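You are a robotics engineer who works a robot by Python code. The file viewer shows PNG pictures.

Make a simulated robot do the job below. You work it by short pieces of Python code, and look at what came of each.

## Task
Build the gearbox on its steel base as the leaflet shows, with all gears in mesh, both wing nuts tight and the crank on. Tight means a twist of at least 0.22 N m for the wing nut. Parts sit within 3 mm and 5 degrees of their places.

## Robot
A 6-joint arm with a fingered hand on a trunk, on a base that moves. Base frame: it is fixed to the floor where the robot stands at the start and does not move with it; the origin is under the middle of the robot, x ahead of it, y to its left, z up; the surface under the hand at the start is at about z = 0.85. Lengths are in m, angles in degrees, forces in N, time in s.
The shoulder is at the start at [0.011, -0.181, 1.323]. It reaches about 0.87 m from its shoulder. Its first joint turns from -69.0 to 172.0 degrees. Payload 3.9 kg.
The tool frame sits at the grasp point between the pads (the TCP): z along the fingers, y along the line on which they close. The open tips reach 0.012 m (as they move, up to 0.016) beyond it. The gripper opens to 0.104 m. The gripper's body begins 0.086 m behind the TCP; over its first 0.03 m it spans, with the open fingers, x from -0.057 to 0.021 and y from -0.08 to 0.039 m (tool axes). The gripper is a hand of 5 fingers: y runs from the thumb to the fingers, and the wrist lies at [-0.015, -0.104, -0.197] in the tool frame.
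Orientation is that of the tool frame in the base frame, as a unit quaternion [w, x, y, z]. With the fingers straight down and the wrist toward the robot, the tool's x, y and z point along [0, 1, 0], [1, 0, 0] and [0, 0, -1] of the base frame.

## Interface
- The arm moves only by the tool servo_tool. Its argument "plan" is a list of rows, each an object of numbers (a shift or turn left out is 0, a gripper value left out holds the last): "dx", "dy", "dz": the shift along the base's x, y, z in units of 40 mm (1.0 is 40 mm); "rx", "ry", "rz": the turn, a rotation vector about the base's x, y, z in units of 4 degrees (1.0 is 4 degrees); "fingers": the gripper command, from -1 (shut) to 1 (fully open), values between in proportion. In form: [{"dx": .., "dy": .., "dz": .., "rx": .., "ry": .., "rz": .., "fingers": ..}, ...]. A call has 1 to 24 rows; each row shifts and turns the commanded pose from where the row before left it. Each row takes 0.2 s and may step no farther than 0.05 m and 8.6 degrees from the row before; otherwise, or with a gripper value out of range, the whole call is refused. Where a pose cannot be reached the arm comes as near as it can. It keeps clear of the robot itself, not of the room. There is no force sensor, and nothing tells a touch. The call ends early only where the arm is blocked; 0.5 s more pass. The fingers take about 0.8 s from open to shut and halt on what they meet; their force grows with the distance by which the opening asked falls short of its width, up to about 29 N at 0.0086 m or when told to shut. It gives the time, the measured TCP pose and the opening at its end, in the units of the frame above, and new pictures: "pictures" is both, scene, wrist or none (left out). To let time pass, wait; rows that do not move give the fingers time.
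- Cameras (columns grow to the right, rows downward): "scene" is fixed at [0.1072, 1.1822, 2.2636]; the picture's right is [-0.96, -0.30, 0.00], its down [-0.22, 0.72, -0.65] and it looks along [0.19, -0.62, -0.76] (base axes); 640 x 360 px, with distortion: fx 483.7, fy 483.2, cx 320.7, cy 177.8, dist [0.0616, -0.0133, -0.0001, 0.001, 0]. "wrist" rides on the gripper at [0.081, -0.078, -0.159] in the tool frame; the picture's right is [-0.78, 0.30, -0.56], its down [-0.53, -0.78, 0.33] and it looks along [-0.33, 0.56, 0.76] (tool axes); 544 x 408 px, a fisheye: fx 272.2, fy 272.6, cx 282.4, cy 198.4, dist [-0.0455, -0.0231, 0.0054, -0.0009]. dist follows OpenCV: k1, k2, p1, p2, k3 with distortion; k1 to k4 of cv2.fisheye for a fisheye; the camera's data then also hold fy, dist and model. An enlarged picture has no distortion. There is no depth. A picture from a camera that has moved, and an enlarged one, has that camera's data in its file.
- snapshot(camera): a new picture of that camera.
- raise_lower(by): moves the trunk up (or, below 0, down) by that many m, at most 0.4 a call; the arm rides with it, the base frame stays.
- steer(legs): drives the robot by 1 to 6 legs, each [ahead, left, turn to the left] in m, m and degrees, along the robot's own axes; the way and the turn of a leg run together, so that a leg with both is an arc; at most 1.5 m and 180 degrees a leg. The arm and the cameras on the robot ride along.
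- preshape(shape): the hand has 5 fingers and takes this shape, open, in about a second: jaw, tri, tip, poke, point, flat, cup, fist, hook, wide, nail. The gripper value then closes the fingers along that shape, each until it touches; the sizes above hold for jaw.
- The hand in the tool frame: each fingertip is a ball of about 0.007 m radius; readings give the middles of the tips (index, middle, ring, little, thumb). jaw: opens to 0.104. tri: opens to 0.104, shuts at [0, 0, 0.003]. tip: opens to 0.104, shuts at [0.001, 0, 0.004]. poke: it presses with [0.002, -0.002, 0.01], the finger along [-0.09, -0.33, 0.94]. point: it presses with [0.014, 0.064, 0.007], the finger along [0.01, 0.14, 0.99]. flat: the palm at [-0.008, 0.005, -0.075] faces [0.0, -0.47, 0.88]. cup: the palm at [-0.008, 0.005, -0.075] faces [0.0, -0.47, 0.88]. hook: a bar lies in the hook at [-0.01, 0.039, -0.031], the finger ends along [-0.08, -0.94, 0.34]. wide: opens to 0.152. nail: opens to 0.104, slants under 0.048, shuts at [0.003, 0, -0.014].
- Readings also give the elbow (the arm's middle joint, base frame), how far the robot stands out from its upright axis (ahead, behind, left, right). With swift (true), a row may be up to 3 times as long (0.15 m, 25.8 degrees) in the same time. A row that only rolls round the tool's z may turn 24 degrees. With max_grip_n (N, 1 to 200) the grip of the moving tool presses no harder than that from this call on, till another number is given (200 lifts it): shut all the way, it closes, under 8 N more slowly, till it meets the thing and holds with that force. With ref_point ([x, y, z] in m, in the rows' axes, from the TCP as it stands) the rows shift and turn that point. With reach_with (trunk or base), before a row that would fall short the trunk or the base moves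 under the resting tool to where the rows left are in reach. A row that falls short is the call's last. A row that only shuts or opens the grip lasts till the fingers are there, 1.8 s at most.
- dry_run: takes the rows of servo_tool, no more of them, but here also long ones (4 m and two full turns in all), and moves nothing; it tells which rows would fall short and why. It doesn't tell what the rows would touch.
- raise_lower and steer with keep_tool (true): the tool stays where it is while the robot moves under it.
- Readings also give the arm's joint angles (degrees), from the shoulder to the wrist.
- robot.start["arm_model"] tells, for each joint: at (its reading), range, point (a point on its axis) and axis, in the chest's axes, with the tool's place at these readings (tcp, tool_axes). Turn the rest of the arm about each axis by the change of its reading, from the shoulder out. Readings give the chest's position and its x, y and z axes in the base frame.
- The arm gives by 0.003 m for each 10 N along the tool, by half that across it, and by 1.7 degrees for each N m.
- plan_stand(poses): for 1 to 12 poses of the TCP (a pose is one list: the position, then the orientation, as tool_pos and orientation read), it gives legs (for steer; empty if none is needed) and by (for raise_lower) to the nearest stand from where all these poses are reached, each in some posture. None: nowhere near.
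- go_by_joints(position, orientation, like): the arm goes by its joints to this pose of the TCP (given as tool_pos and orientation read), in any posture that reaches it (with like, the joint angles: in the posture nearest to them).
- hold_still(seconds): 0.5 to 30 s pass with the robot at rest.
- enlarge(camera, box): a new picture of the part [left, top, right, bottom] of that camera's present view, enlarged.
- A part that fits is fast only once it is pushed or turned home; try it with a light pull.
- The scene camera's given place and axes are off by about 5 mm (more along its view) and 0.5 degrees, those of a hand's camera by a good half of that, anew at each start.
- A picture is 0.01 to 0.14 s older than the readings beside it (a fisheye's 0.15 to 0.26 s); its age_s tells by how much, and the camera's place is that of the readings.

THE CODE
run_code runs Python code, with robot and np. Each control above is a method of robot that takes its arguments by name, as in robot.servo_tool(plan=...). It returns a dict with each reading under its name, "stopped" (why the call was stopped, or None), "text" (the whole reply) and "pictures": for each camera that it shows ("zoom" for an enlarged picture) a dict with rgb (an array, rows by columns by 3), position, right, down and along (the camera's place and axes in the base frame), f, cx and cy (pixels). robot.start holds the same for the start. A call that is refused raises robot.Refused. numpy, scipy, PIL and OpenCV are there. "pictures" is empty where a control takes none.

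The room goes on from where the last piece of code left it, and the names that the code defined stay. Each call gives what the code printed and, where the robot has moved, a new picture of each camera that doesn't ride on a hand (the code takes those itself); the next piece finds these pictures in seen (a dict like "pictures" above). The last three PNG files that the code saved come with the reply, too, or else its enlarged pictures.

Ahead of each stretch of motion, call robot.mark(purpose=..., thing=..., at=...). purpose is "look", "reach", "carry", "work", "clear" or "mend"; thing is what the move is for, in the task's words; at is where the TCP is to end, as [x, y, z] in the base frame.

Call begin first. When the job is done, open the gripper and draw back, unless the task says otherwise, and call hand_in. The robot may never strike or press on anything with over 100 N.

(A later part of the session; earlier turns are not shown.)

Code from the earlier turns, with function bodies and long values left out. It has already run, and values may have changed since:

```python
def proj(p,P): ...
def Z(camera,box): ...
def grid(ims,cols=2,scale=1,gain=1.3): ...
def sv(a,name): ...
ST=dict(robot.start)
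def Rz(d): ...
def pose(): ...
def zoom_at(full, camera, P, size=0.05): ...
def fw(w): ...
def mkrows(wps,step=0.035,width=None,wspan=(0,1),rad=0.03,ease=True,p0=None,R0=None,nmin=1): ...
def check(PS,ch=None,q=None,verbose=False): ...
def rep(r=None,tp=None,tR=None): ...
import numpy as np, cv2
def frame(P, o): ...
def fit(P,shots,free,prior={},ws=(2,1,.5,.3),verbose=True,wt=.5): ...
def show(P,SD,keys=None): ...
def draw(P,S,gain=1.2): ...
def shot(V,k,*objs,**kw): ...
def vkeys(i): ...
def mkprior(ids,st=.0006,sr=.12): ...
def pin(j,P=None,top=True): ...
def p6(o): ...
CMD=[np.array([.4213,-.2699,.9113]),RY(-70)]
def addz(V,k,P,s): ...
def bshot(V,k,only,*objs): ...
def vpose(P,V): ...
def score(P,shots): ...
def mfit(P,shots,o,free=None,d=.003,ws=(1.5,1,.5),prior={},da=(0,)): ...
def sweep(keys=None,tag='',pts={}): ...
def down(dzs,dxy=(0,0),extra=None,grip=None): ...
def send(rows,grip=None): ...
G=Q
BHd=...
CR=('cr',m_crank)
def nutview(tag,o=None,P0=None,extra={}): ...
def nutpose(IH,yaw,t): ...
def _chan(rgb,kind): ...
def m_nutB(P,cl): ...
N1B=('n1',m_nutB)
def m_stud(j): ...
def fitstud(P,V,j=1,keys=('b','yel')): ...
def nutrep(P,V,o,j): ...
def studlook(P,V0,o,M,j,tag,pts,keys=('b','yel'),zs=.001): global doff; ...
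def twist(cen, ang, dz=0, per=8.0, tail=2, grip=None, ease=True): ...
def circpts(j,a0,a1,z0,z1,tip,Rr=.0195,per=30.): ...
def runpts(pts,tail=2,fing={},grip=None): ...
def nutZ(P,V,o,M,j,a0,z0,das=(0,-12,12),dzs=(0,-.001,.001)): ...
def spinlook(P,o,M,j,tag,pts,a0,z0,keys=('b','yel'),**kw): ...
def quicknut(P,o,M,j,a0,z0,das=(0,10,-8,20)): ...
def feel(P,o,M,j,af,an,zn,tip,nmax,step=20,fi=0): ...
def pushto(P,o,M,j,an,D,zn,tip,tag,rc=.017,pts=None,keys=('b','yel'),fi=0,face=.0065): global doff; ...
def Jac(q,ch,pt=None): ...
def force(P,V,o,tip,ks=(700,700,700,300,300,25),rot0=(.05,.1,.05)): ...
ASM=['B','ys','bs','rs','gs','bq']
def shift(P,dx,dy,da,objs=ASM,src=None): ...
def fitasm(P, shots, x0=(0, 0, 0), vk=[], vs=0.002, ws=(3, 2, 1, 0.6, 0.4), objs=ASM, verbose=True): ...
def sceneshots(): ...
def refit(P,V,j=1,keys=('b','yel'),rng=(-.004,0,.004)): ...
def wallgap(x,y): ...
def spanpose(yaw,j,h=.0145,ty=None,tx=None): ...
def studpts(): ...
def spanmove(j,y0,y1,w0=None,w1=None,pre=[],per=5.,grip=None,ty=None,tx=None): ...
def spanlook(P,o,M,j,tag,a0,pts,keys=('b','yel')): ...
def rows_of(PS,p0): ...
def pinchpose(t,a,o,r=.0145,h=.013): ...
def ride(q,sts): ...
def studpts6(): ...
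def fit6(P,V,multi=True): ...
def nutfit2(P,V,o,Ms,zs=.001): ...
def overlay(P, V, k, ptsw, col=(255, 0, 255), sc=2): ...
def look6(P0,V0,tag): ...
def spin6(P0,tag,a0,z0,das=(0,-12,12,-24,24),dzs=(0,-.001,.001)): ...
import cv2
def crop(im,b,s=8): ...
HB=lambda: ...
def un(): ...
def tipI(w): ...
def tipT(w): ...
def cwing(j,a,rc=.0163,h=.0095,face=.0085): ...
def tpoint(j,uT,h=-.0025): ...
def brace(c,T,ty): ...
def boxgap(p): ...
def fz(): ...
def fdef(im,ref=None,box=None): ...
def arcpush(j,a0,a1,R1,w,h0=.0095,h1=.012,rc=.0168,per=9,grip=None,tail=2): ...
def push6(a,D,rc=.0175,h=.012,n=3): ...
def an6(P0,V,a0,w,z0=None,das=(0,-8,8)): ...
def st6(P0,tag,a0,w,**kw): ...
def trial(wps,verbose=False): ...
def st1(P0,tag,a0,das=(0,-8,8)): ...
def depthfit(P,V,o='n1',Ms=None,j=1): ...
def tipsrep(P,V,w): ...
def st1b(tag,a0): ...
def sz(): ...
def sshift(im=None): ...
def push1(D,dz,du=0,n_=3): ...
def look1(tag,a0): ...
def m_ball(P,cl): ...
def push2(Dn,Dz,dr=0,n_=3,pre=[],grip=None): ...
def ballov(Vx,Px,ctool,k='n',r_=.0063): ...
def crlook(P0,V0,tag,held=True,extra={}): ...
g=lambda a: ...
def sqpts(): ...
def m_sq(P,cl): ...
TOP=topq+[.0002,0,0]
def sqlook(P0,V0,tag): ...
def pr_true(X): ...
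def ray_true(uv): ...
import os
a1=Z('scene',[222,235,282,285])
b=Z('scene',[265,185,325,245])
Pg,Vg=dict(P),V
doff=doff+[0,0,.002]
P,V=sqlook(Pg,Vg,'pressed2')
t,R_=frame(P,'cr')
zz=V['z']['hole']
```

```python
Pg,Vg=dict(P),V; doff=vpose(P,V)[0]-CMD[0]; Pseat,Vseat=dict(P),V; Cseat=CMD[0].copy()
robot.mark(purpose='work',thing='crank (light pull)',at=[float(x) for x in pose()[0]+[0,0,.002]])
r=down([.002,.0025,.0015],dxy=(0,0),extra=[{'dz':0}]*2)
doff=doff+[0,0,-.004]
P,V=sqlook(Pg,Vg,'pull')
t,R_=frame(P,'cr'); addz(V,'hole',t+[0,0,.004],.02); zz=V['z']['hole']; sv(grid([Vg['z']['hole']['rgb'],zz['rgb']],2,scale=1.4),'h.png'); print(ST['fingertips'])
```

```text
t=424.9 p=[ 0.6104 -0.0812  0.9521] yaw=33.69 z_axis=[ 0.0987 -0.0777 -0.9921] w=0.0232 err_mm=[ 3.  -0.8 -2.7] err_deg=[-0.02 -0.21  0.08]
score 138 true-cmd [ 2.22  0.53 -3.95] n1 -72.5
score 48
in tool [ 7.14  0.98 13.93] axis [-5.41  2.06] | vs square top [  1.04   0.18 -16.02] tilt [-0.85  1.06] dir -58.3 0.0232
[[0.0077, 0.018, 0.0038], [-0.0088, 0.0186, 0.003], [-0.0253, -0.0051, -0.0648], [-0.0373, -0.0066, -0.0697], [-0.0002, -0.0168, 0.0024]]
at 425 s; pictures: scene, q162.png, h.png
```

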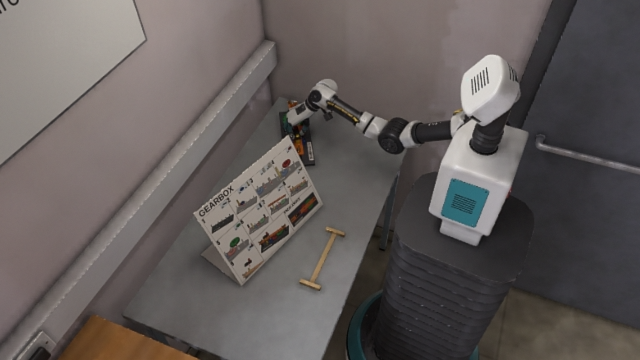

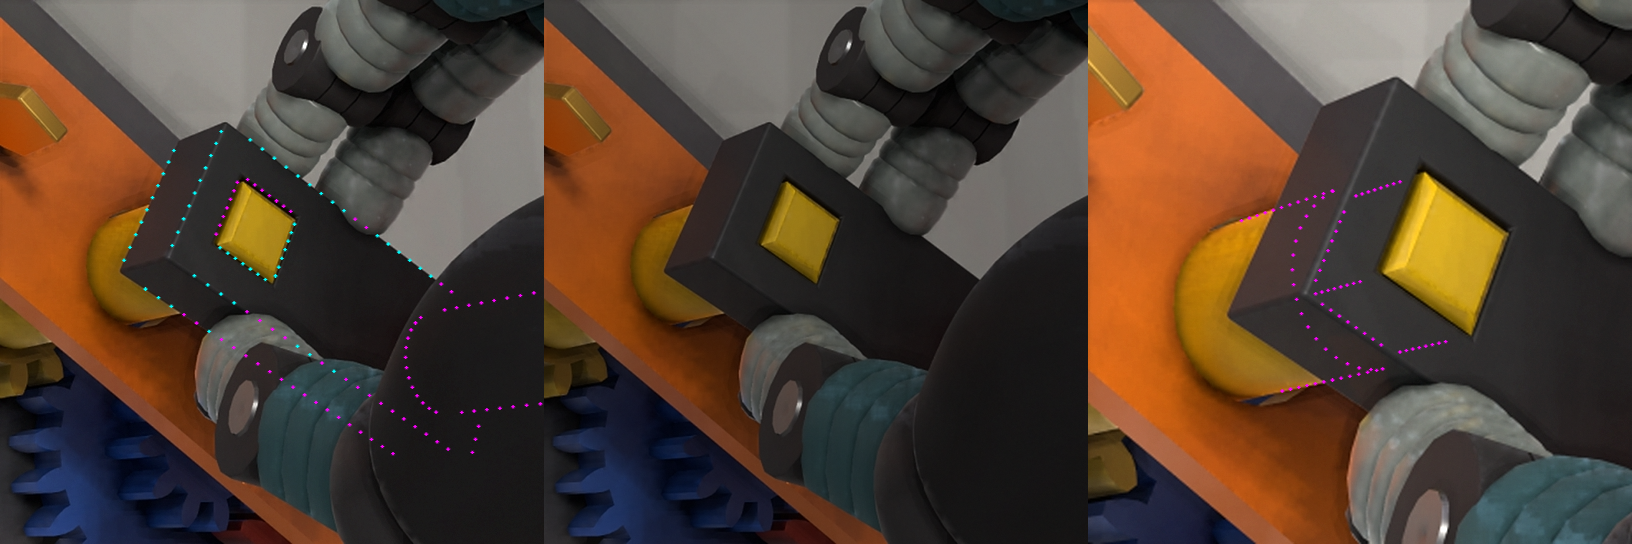

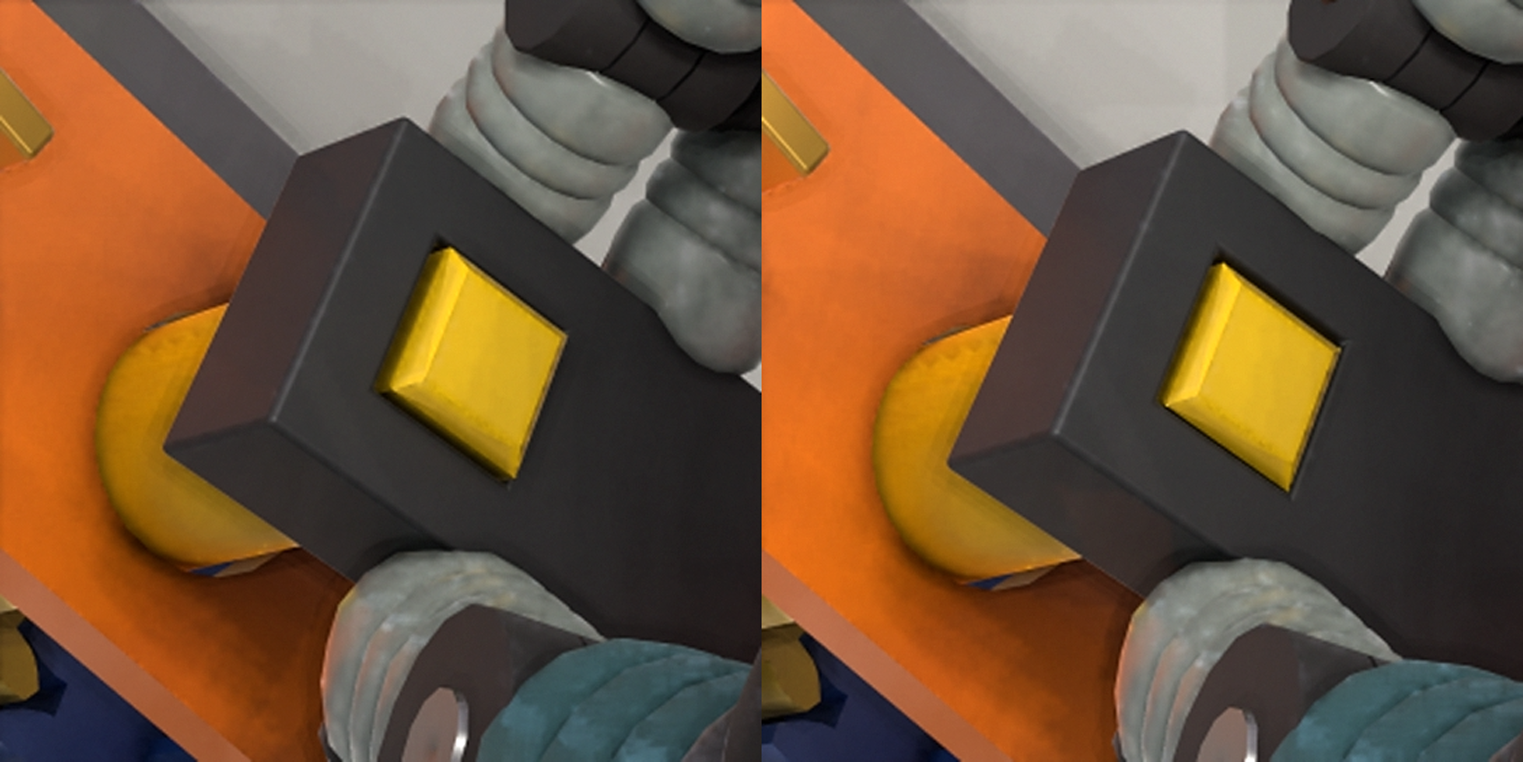

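```python
Pg,Vg=dict(P),V; doff=vpose(P,V)[0]-CMD[0]
t,R_=frame(P,'cr'); cen=t-doff
ang=np.degrees(G['B.a'])-np.degrees(P['cr.a']); ang=(ang+90)%180-90; print(ang,np.degrees(G['B.a']))
assert -9<ang<-6
addz(Vg,'gear',pin(3)+[-.02,-.01,-.04],.05)
robot.mark(purpose='work',thing='crank',at=[float(x) for x in pose()[0]+[0,0,-.002]])
ts=[0,.25,.7,1.]
PS=[(cen+Rz(ang*s)@(CMD[0]-cen)+[0,0,-.0015*s],Rz(ang*s)@CMD[1]) for s in ts]; assert check(PS)
rows=[dict(zip(('dx','dy','dz','rz'),[float(x) for x in np.r_[(b[0]-a[0])/.04,ang*(t1-t0)/4]])) for a,b,t0,t1 in zip(PS,PS[1:],ts,ts[1:])]
dzs=[-.002,-.002,-.0015]
r,ok=send(rows+[{'dz':d/.04} for d in dzs]+[{'dz':0}]*2)
if ok: CMD[:]=[PS[-1][0]+[0,0,sum(dzs)],PS[-1][1]]
rep(r,*CMD)
doff=doff+[0,0,.005]
P,V=sqlook(Pg,Vg,'turned')
t,R_=frame(P,'cr'); addz(V,'hole',t+[0,0,.004],.02); addz(V,'gear',pin(3)+[-.02,-.01,-.04],.05); zz=V['z']['hole']; sv(grid([Vseat['z']['hole']['rgb'],zz['rgb'],Vg['z']['gear']['rgb'],V['z']['gear']['rgb']],2,scale=1.1),'h.png'); print(ST['fingertips'])
```

```text
-7.306534598523768 -65.65609651787156
check: err 0.0000 margin 29 maxstep 4 (0.124, 'leaf:cam') [ 44.   6.   0.  63.  25. -73. -41.]
t=426.6 p=[ 0.6097 -0.0806  0.95  ] yaw=26.28 z_axis=[ 0.088  -0.0852 -0.9925] w=0.0232 err_mm=[ 3.  -0.   2.2] err_deg=[ 0.22 -0.22 -0.01]
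score 154 true-cmd [3.41 0.6  1.06] n1 -72.5
score 44
in tool [ 7.04  0.31 12.8 ] axis [-6.99  2.6 ] | vs square top [  1.63  -0.01 -16.89] tilt [ 0.3  -0.15] dir -64.1 0.0232
[[0.0077, 0.018, 0.0038], [-0.0088, 0.0186, 0.003], [-0.0253, -0.0051, -0.0648], [-0.0373, -0.0066, -0.0697], [-0.0002, -0.0168, 0.0024]]
at 427 s; pictures: scene, q163.png, h.png
```

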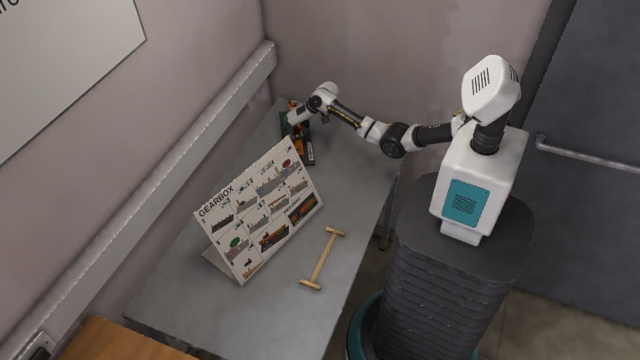

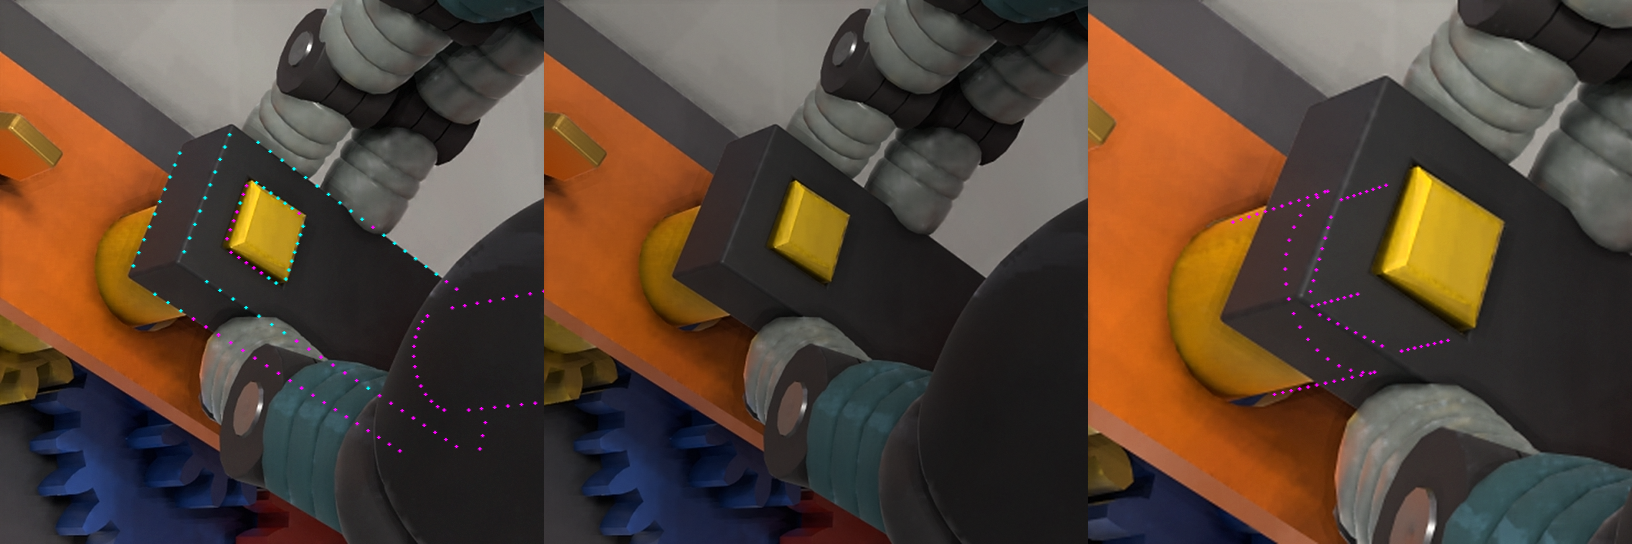

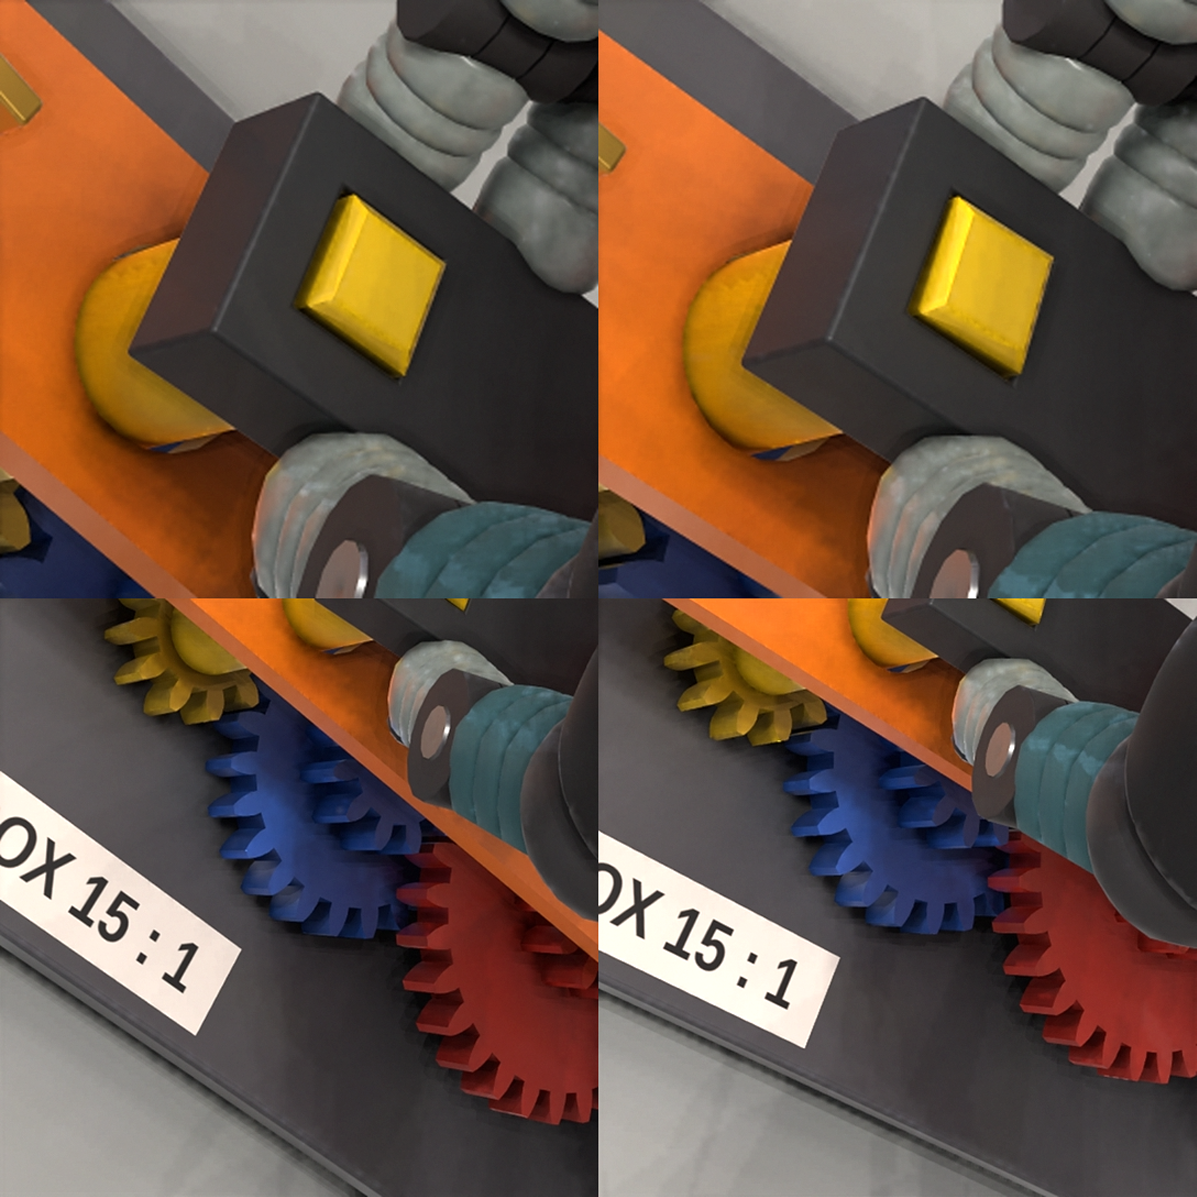

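```python
full=V['full']; tp,R=V['pose']
ims=[]
for cand,yaw in [([.50,-.12,1.02],0),([.51,-.20,1.02],0),([.48,-.17,1.00],-15),([.50,-.22,.99],0)]:
    cand=np.array(cand); Rn=Rz(yaw)@R
    X=np.array([pin(j)*[1,1,0]+[0,0,z]+dd for j in range(1,7) for z in (.87,.917) for dd in ([0,0,0],)]+[pin(j)*[1,1,0]+[0,0,z]+.035*np.array([np.cos(a),np.sin(a),0]) for j,z in ((3,.87),(4,.88),(5,.895)) for a in np.linspace(0,6.28,20)])
    Xn=(R@(Rn.T@(X-cand).T)).T+tp
    uv=proj(full,Xn); im=full['rgb'].copy()
    for u in uv: cv2.circle(im,(int(u[0]),int(u[1])),2,(0,255,255),-1)
    ims.append(im)
    rows,PS=mkrows([(CMD[0]+[0,0,.055],CMD[1]),(cand,Rz(yaw)@CMD[1])],p0=CMD[0],R0=CMD[1]); check(PS)
sv(grid(ims,2,scale=1.3,gain=1.1),'h.png')
```

```text
check: err 0.0000 margin 25 maxstep 10 (0.118, 'table:elbow') [ 30.  20.   0.  97.  37. -90. -30.]
check: err 0.0000 margin 29 maxstep 5 (0.076, 'wall:wrist') [ 36.  28.   0.  83.  45. -85. -38.]
check: err 0.0000 margin 29 maxstep 7 (0.119, 'table:elbow') [ 25.  25.   0.  98.  32. -82. -18.]
check: err 0.0000 margin 29 maxstep 5 (0.055, 'wall:wrist') [ 34.  30.   0.  79.  48. -81. -41.]
at 427 s; pictures: h.png
```

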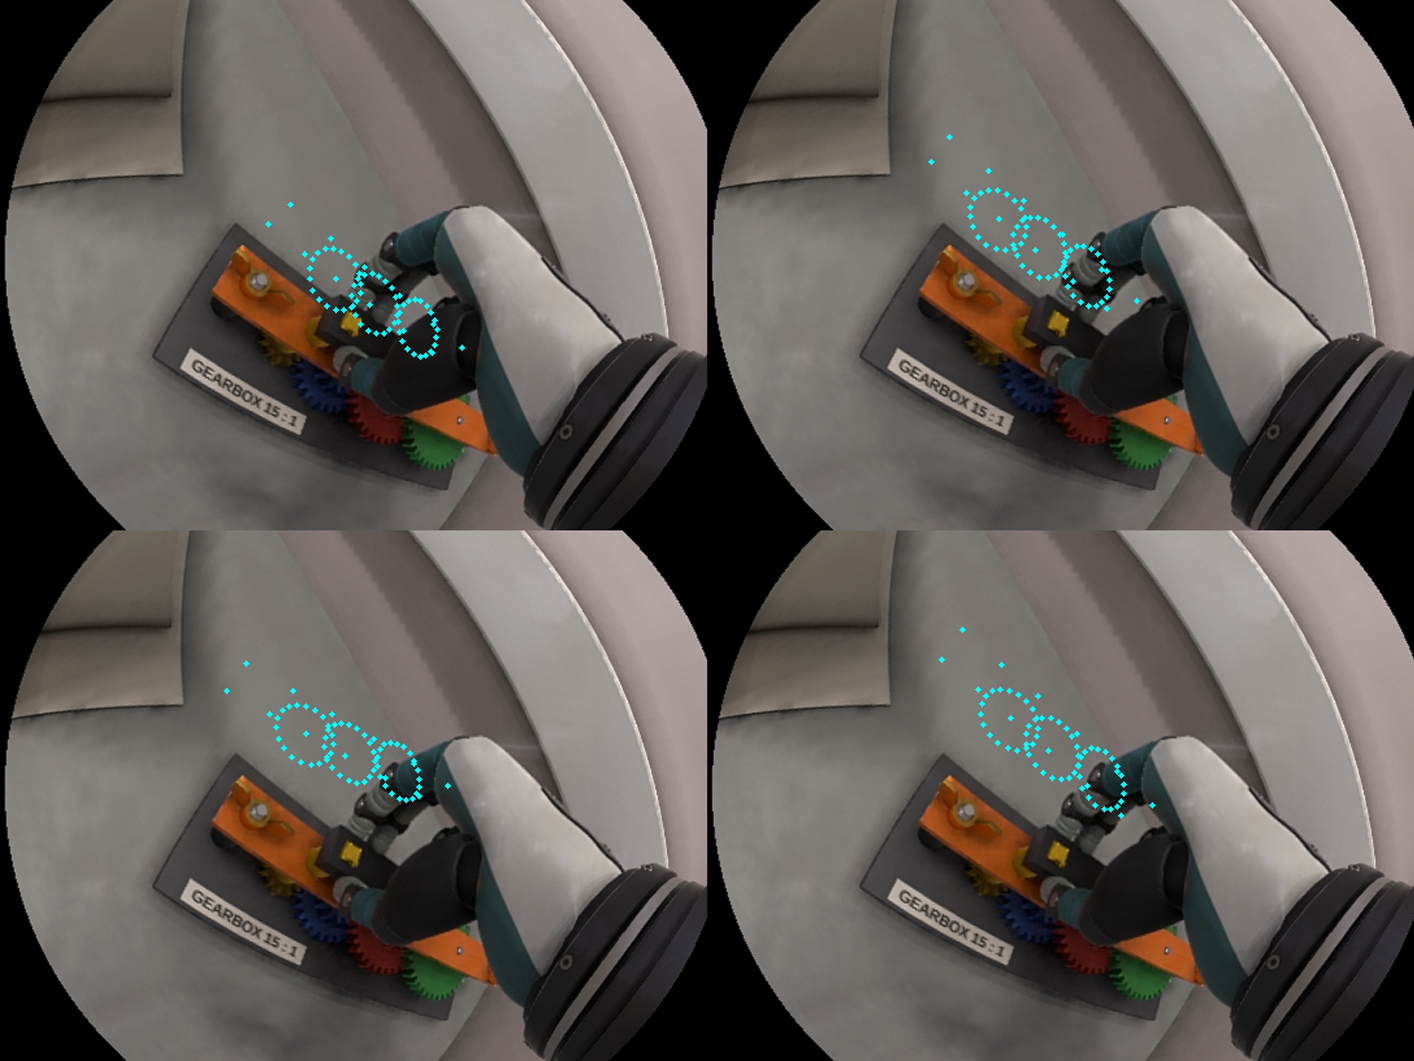

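```python
u,n=un()
def mid(a,b,f,z): 
    p=pin(a)*(1-f)+pin(b)*f; p=p.copy(); p[2]=z; return p
for k,Pp in {'m1':mid(2,3,.33,.872),'m2':mid(3,4,.3,.884),'m3':mid(4,5,.25,.896),'m4':mid(5,5,.25,.896)}.items():
    addz(V,k,Pp+n*.008*np.sign(-n[0]),.028 if k!='m4' else .05)
sv(grid([V['z'][k]['rgb'] for k in ('m1','m2','m3','m4')],2,scale=1.2,gain=1.6),'h.png')
ims=[]
for cand,yaw in [([.43,-.19,.99],-15),([.44,-.20,.98],-20)]:
    cand=np.array(cand); Rn=Rz(yaw)@R
    Xn=(R@(Rn.T@(X-cand).T)).T+tp
    uv=proj(full,Xn); im=full['rgb'].copy()
    for u_ in uv: cv2.circle(im,(int(u_[0]),int(u_[1])),2,(0,255,255),-1)
    ims.append(im)
    rows,PS=mkrows([(CMD[0]+[0,0,.055],CMD[1]),(cand,Rz(yaw)@CMD[1])],p0=CMD[0],R0=CMD[1]); check(PS)
sv(grid(ims,2,scale=1.3,gain=1.1),'h2.png')
```

```text
check: err 0.0000 margin 29 maxstep 8 (0.106, 'wall:wrist') [ 14.  36.   0. 106.  41. -77. -13.]
check: err 0.0000 margin 29 maxstep 7 (0.107, 'wall:wrist') [ 16.  33.   0. 102.  36. -76. -11.]
at 427 s; pictures: h.png, h2.png
```

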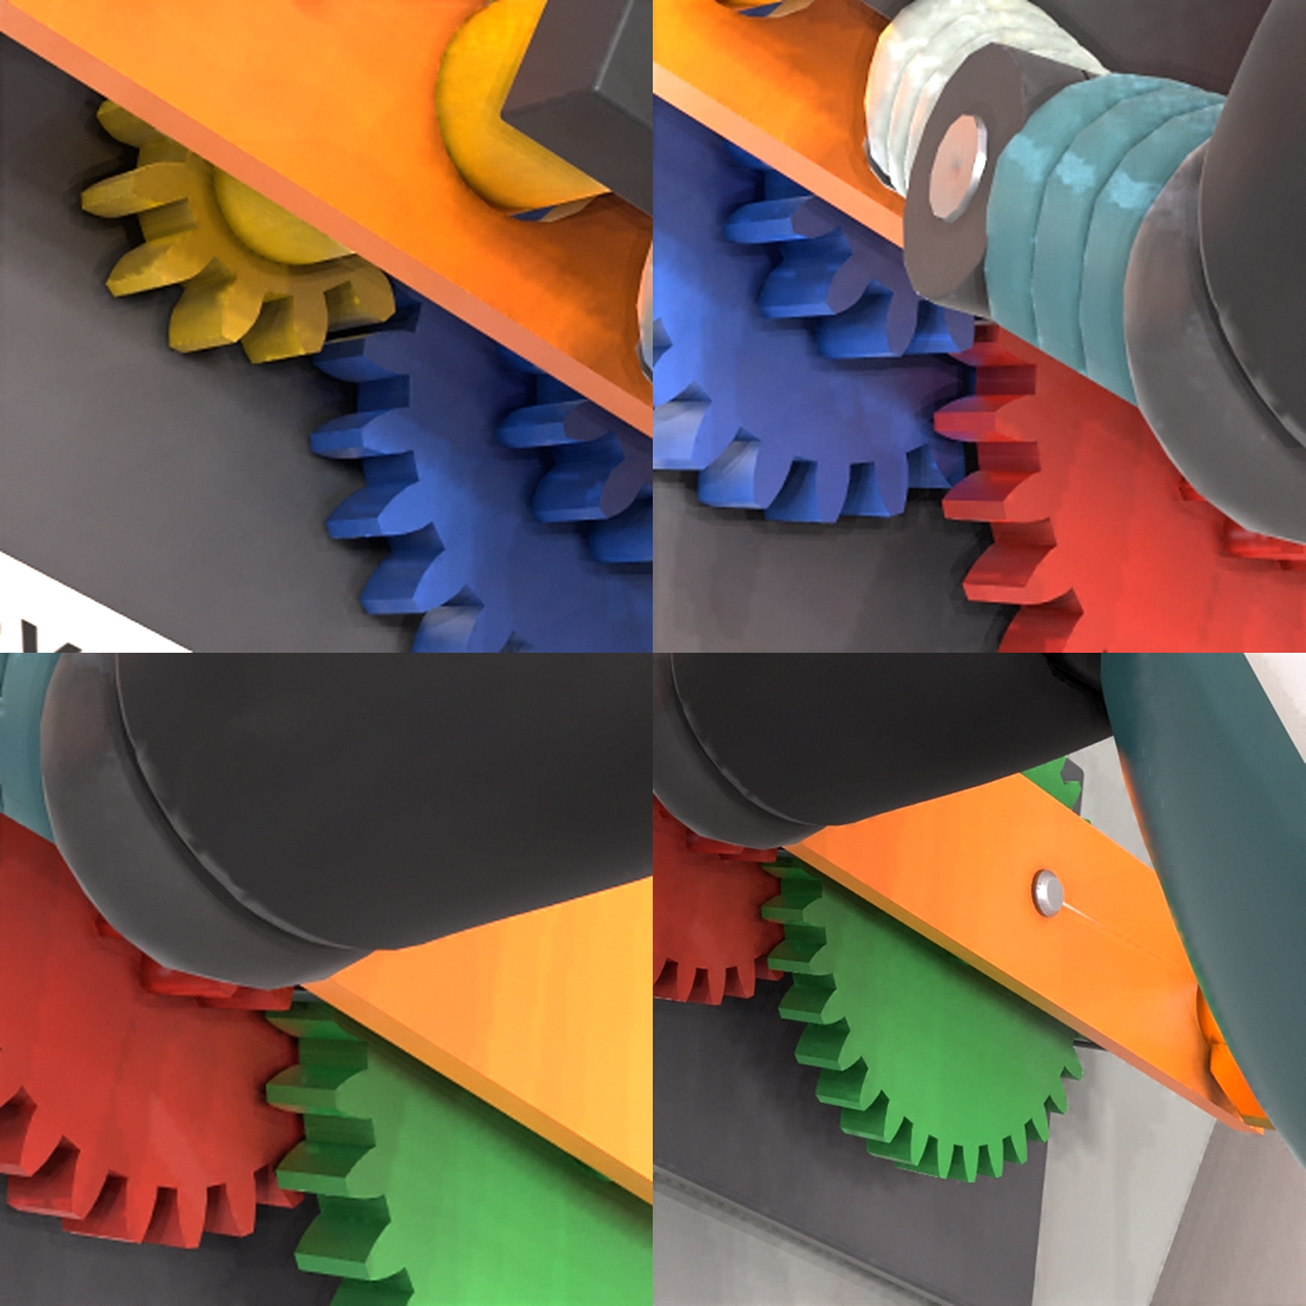

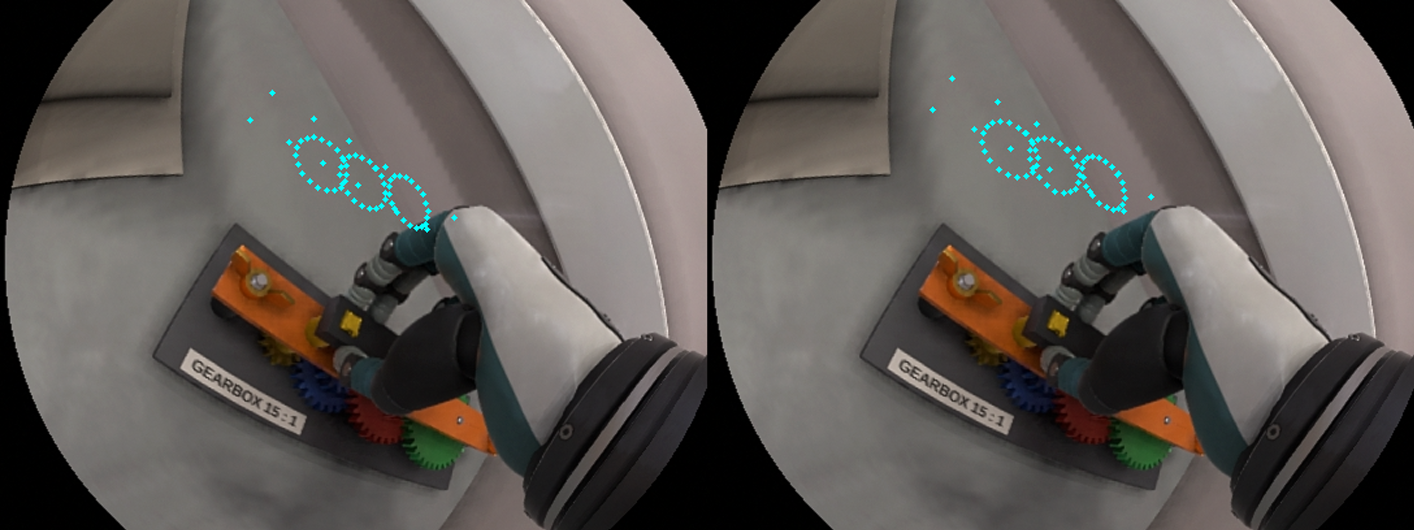

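```python
Pend,Vend=dict(P),V
goal=np.array([.44,-.20,.99])
robot.mark(purpose='clear',thing='crank',at=[float(x) for x in goal])
p0=CMD[0]+[0,0,.004]
ST['width']=.046
rows,PS=mkrows([(p0+[0,0,.062],CMD[1]),(goal,Rz(-20)@CMD[1])],p0=p0,R0=CMD[1],rad=.015,width=.07,wspan=(.3,1))
assert check(PS)
print(np.round(np.array([p for p,_ in PS]),3))
pre=[{'dz':.003/.04},{'dz':0,'fingers':fw(.046)},{'dz':.001/.04}]
r,ok=send(pre+rows+[{'dz':0}]*2)
if ok: CMD[:]=PS[-1]
rep(r,*CMD)
V=sweep(tag='final',pts={'all':(mid(3,4,.5,.90),.17),'c':(mid(2,3,.3,.935),.05),'n1':(mid(1,1,0,.915),.04),'n2':(mid(6,6,0,.915),.04),'m1':(mid(2,3,.33,.872),.035),'m2':(mid(3,4,.3,.884),.035),'m3':(mid(4,5,.25,.896),.035)})
sv(grid([V['z']['all']['rgb']],1,scale=2.2,gain=1.3),'f1.png')
sv(grid([V['z'][k]['rgb'] for k in ('n1','c','n2','m1','m2','m3') if V['z'].get(k) is not None],3,gain=1.5),'f2.png')
```

```text
check: err 0.0000 margin 29 maxstep 8 (0.107, 'wall:wrist') [ 16.  34.   0. 103.  36. -77. -10.]
[[ 0.607 -0.081  0.952]
 [ 0.607 -0.081  0.963]
 [ 0.607 -0.081  0.987]
 [ 0.6   -0.085  1.012]
 [ 0.574 -0.104  1.009]
 [ 0.547 -0.123  1.005]
 [ 0.52  -0.143  1.001]
 [ 0.493 -0.162  0.998]
 [ 0.466 -0.182  0.994]
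 [ 0.448 -0.194  0.991]
 [ 0.44  -0.2    0.99 ]]
t=431.3 p=[ 0.4411 -0.2017  0.9872] yaw=6.01 z_axis=[ 0.0483 -0.1133 -0.9924] w=0.0699 err_mm=[ 1.1 -1.7 -2.8] err_deg=[-0.03 -0.01 -0.3 ]
at 431 s; pictures: scene, f1.png, f2.png
```

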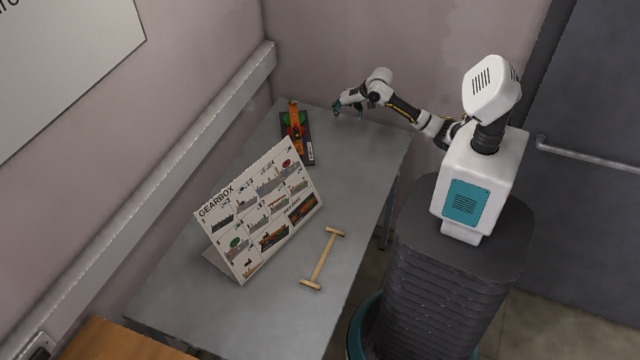

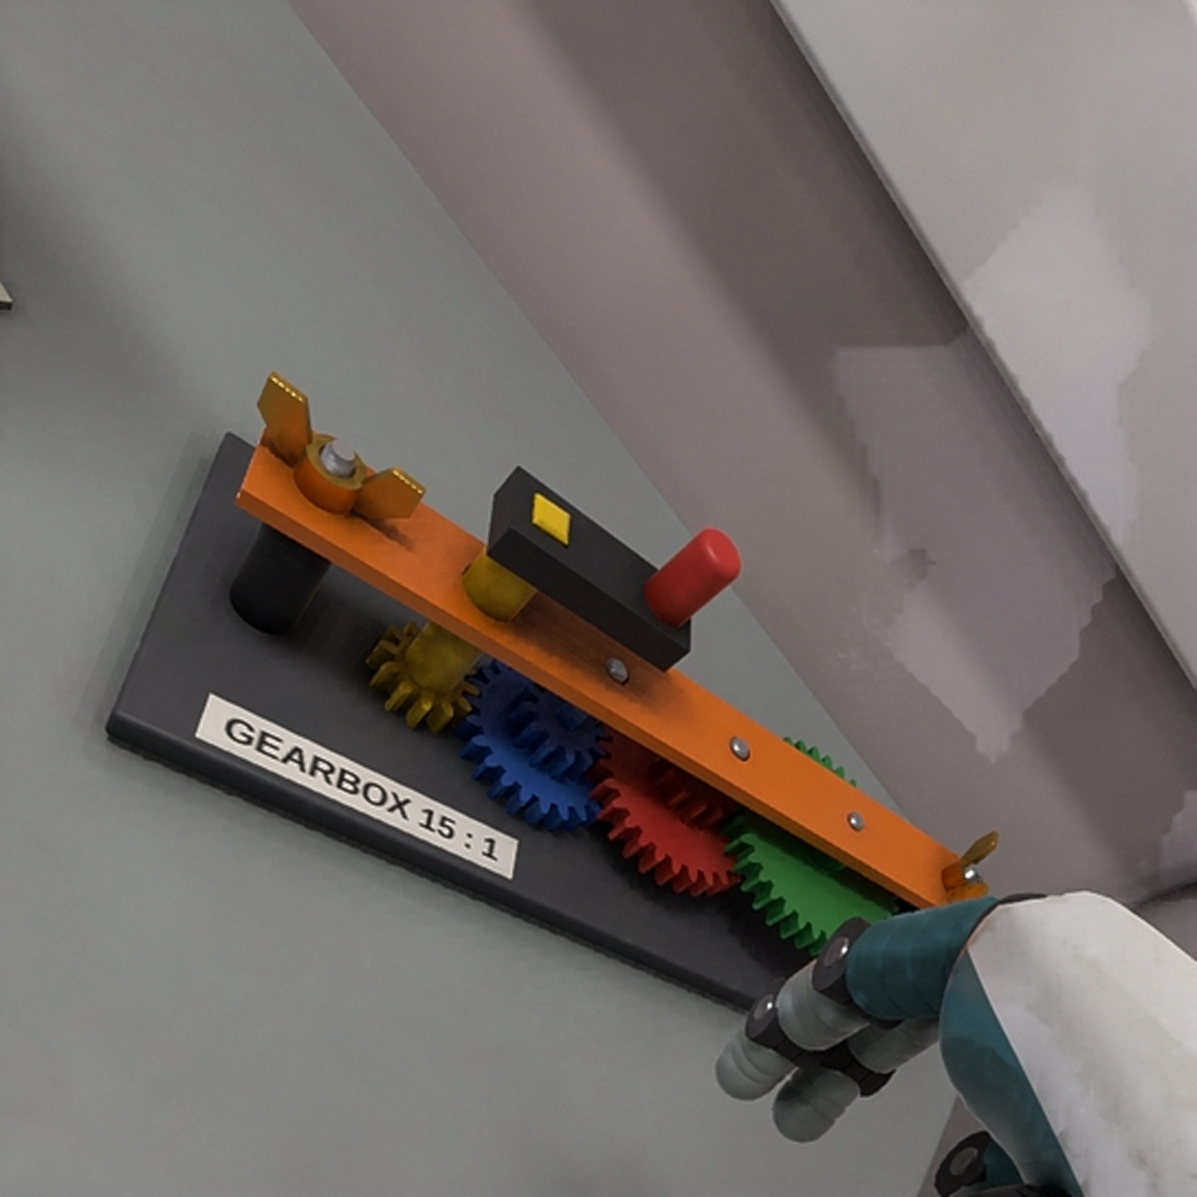

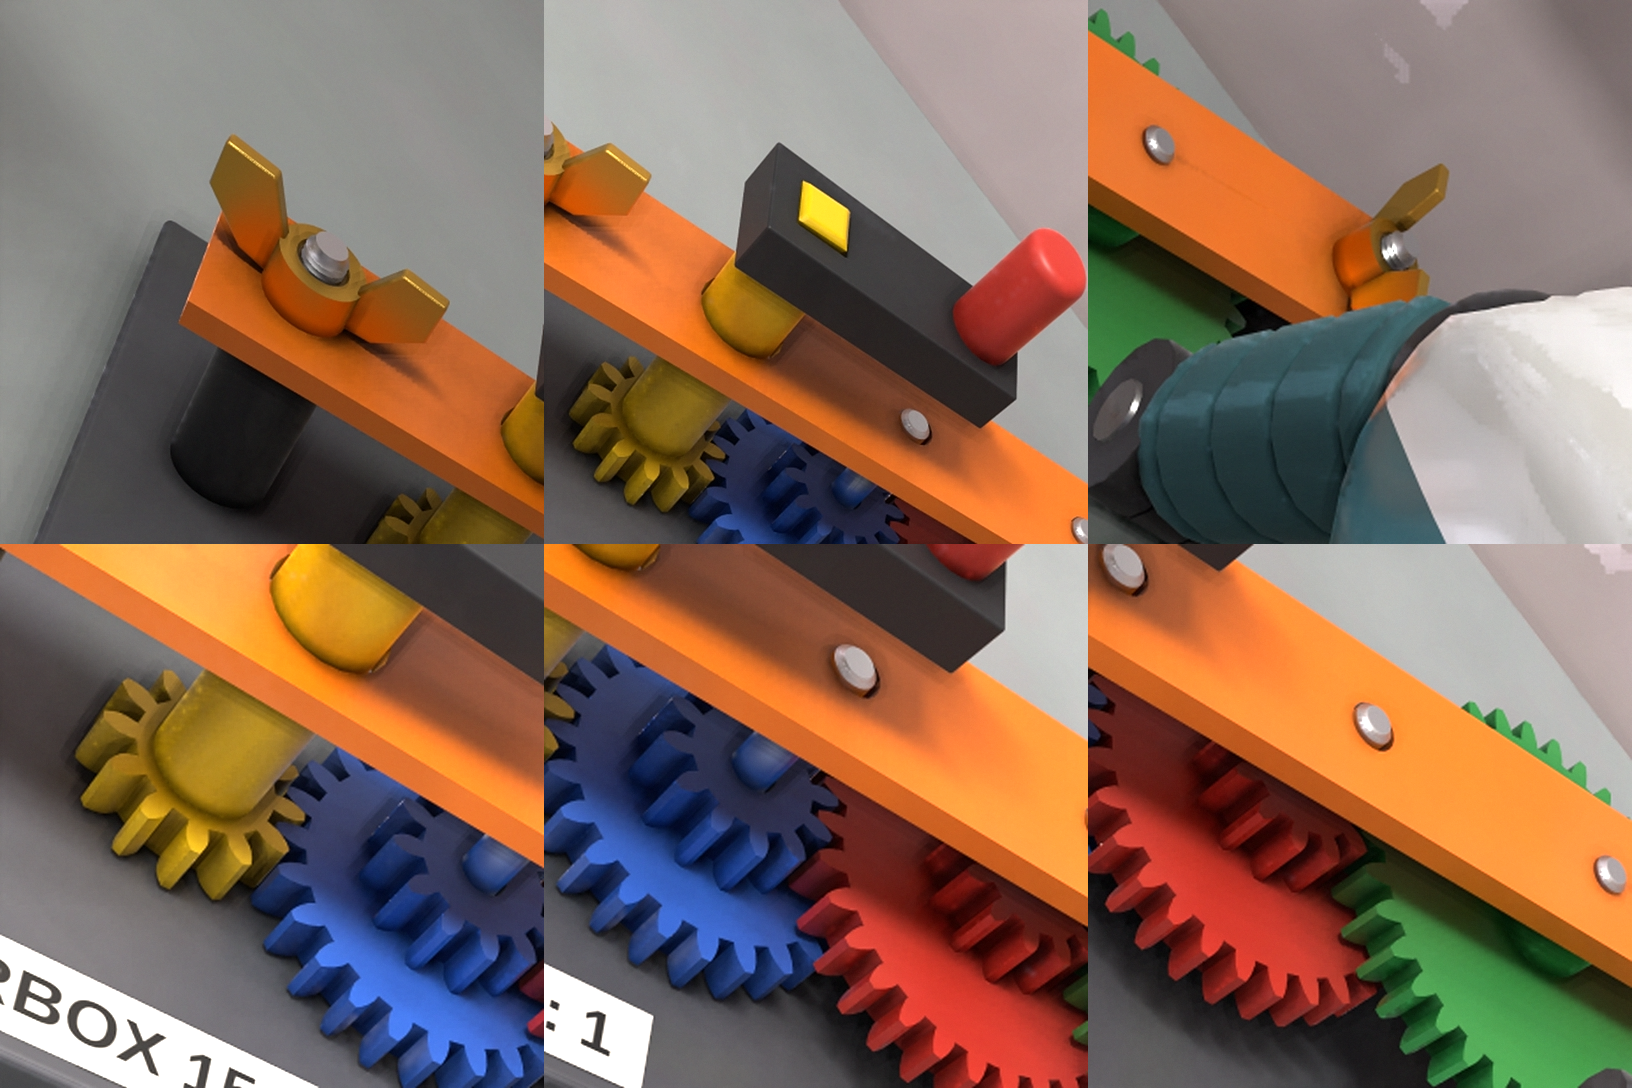

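```python
Q=dict(Pend); Q.update({k:G[k] for k in G if k.split('.')[0] in ASM}); vk=vkeys(V['id'])
for k,(Pp,s) in sqpts().items(): addz(V,k+'_',Pp,s)
print(V['z'].keys())
d0=np.array([.0022,.0002,-.0032])
for i in range(3): Q[vk[i]]=float((CMD[0]+d0-V['pose'][0])[i])
sh=[bshot(V,'label_',['label']),shot(V,'b_',BHd),shot(V,'b2_',BHd),shot(V,'n1',N1B)]
pr=mkprior([V['id']],.003,.3); pr={k:((Q.get(k,0),v[1]) if k.startswith('v') else v) for k,v in pr.items()}
Q,SD=fit(Q,sh,vk+['n1.z','n1.a'],{**pr,'n1.z':(HB(),.0005)},ws=(5,3,2,1,.5),verbose=False); print('score',score(Q,sh),np.round((vpose(Q,V)[0]-CMD[0])*1e3,2),'n1',np.degrees(Q['n1.a']),Q['n1.z'])
S=shot(V,'c',CR)
SCN=robot.snapshot(camera='scene')['pictures']['scene']
zc=zoom_at(SCN,'scene',mid(2,3,.4,.945),.05); za=zoom_at(SCN,'scene',mid(3,4,.5,.90),.16)
Q,SD=mfit(Q,[S],'cr',free=p6('cr'),d=.001,ws=(3,2,1,.5),prior={'cr.z':(Q['cr.z'],.002),'cr.rx':(0,.08),'cr.ry':(0,.08)}); show(Q,SD)
tw,Rw_=frame(Q,'cr'); print('vs TOP',np.round((tw-TOP)*1e3,2),'tilt',np.round(np.degrees(Rw_[:2,2]),2),'dir',np.degrees(Q['cr.a']))
sv(grid([draw(Q,S),draw(Q,sh[3]),draw(Q,sh[1])],3,gain=1),'g1.png'); sv(grid([za],1,scale=2.2,gain=1.4),'g2.png')
```

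```text
dict_keys(['all', 'c', 'n1', 'n2', 'm1', 'm2', 'm3', 'yel_', 'b_', 'b2_', 'label_', 'n_'])
score 142 [ 1.12 -0.27 -2.82] n1 -71.8941658184842 0.9162677185523983
score 86
cr.x=610.80(0.99) cr.y=-74.79(0.14) cr.z=934.53(0.69) cr.a=-62.49(0.70) cr.rx=2.80(0.45) cr.ry=0.82(0.51)
vs TOP [  3.94  -0.1  -17.66] tilt [ 0.82 -2.8 ] dir -62.48941416191863
at 431 s; pictures: g1.png, g2.png
```

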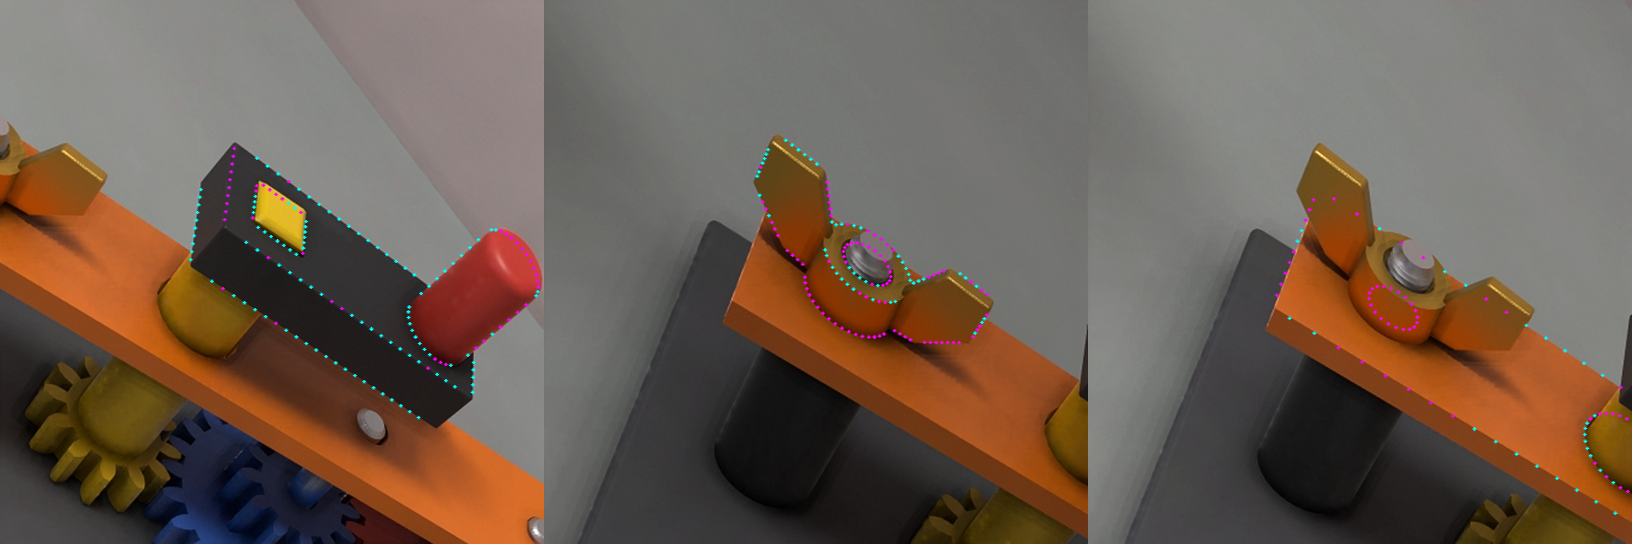

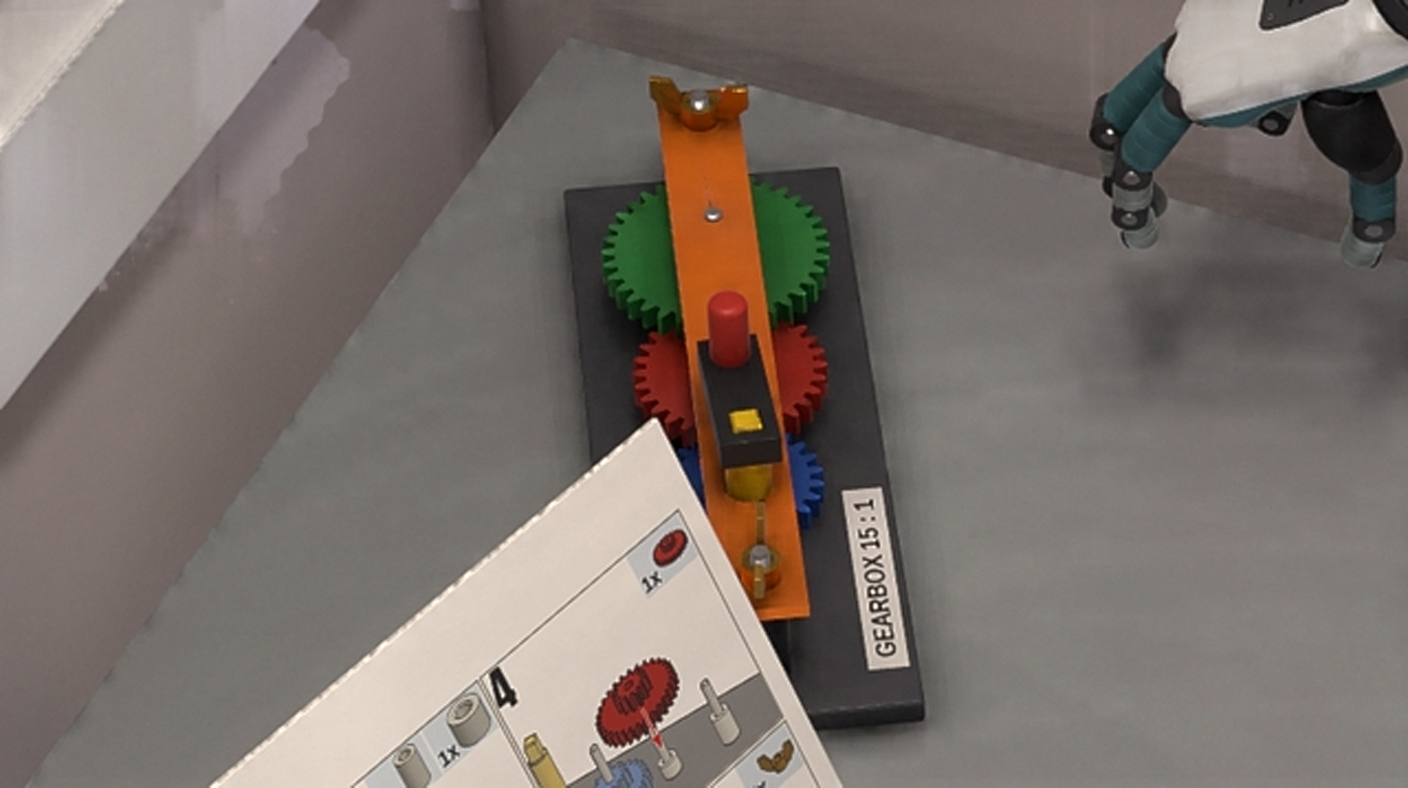

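Request:
hand_in()

```text
Handed in.
```

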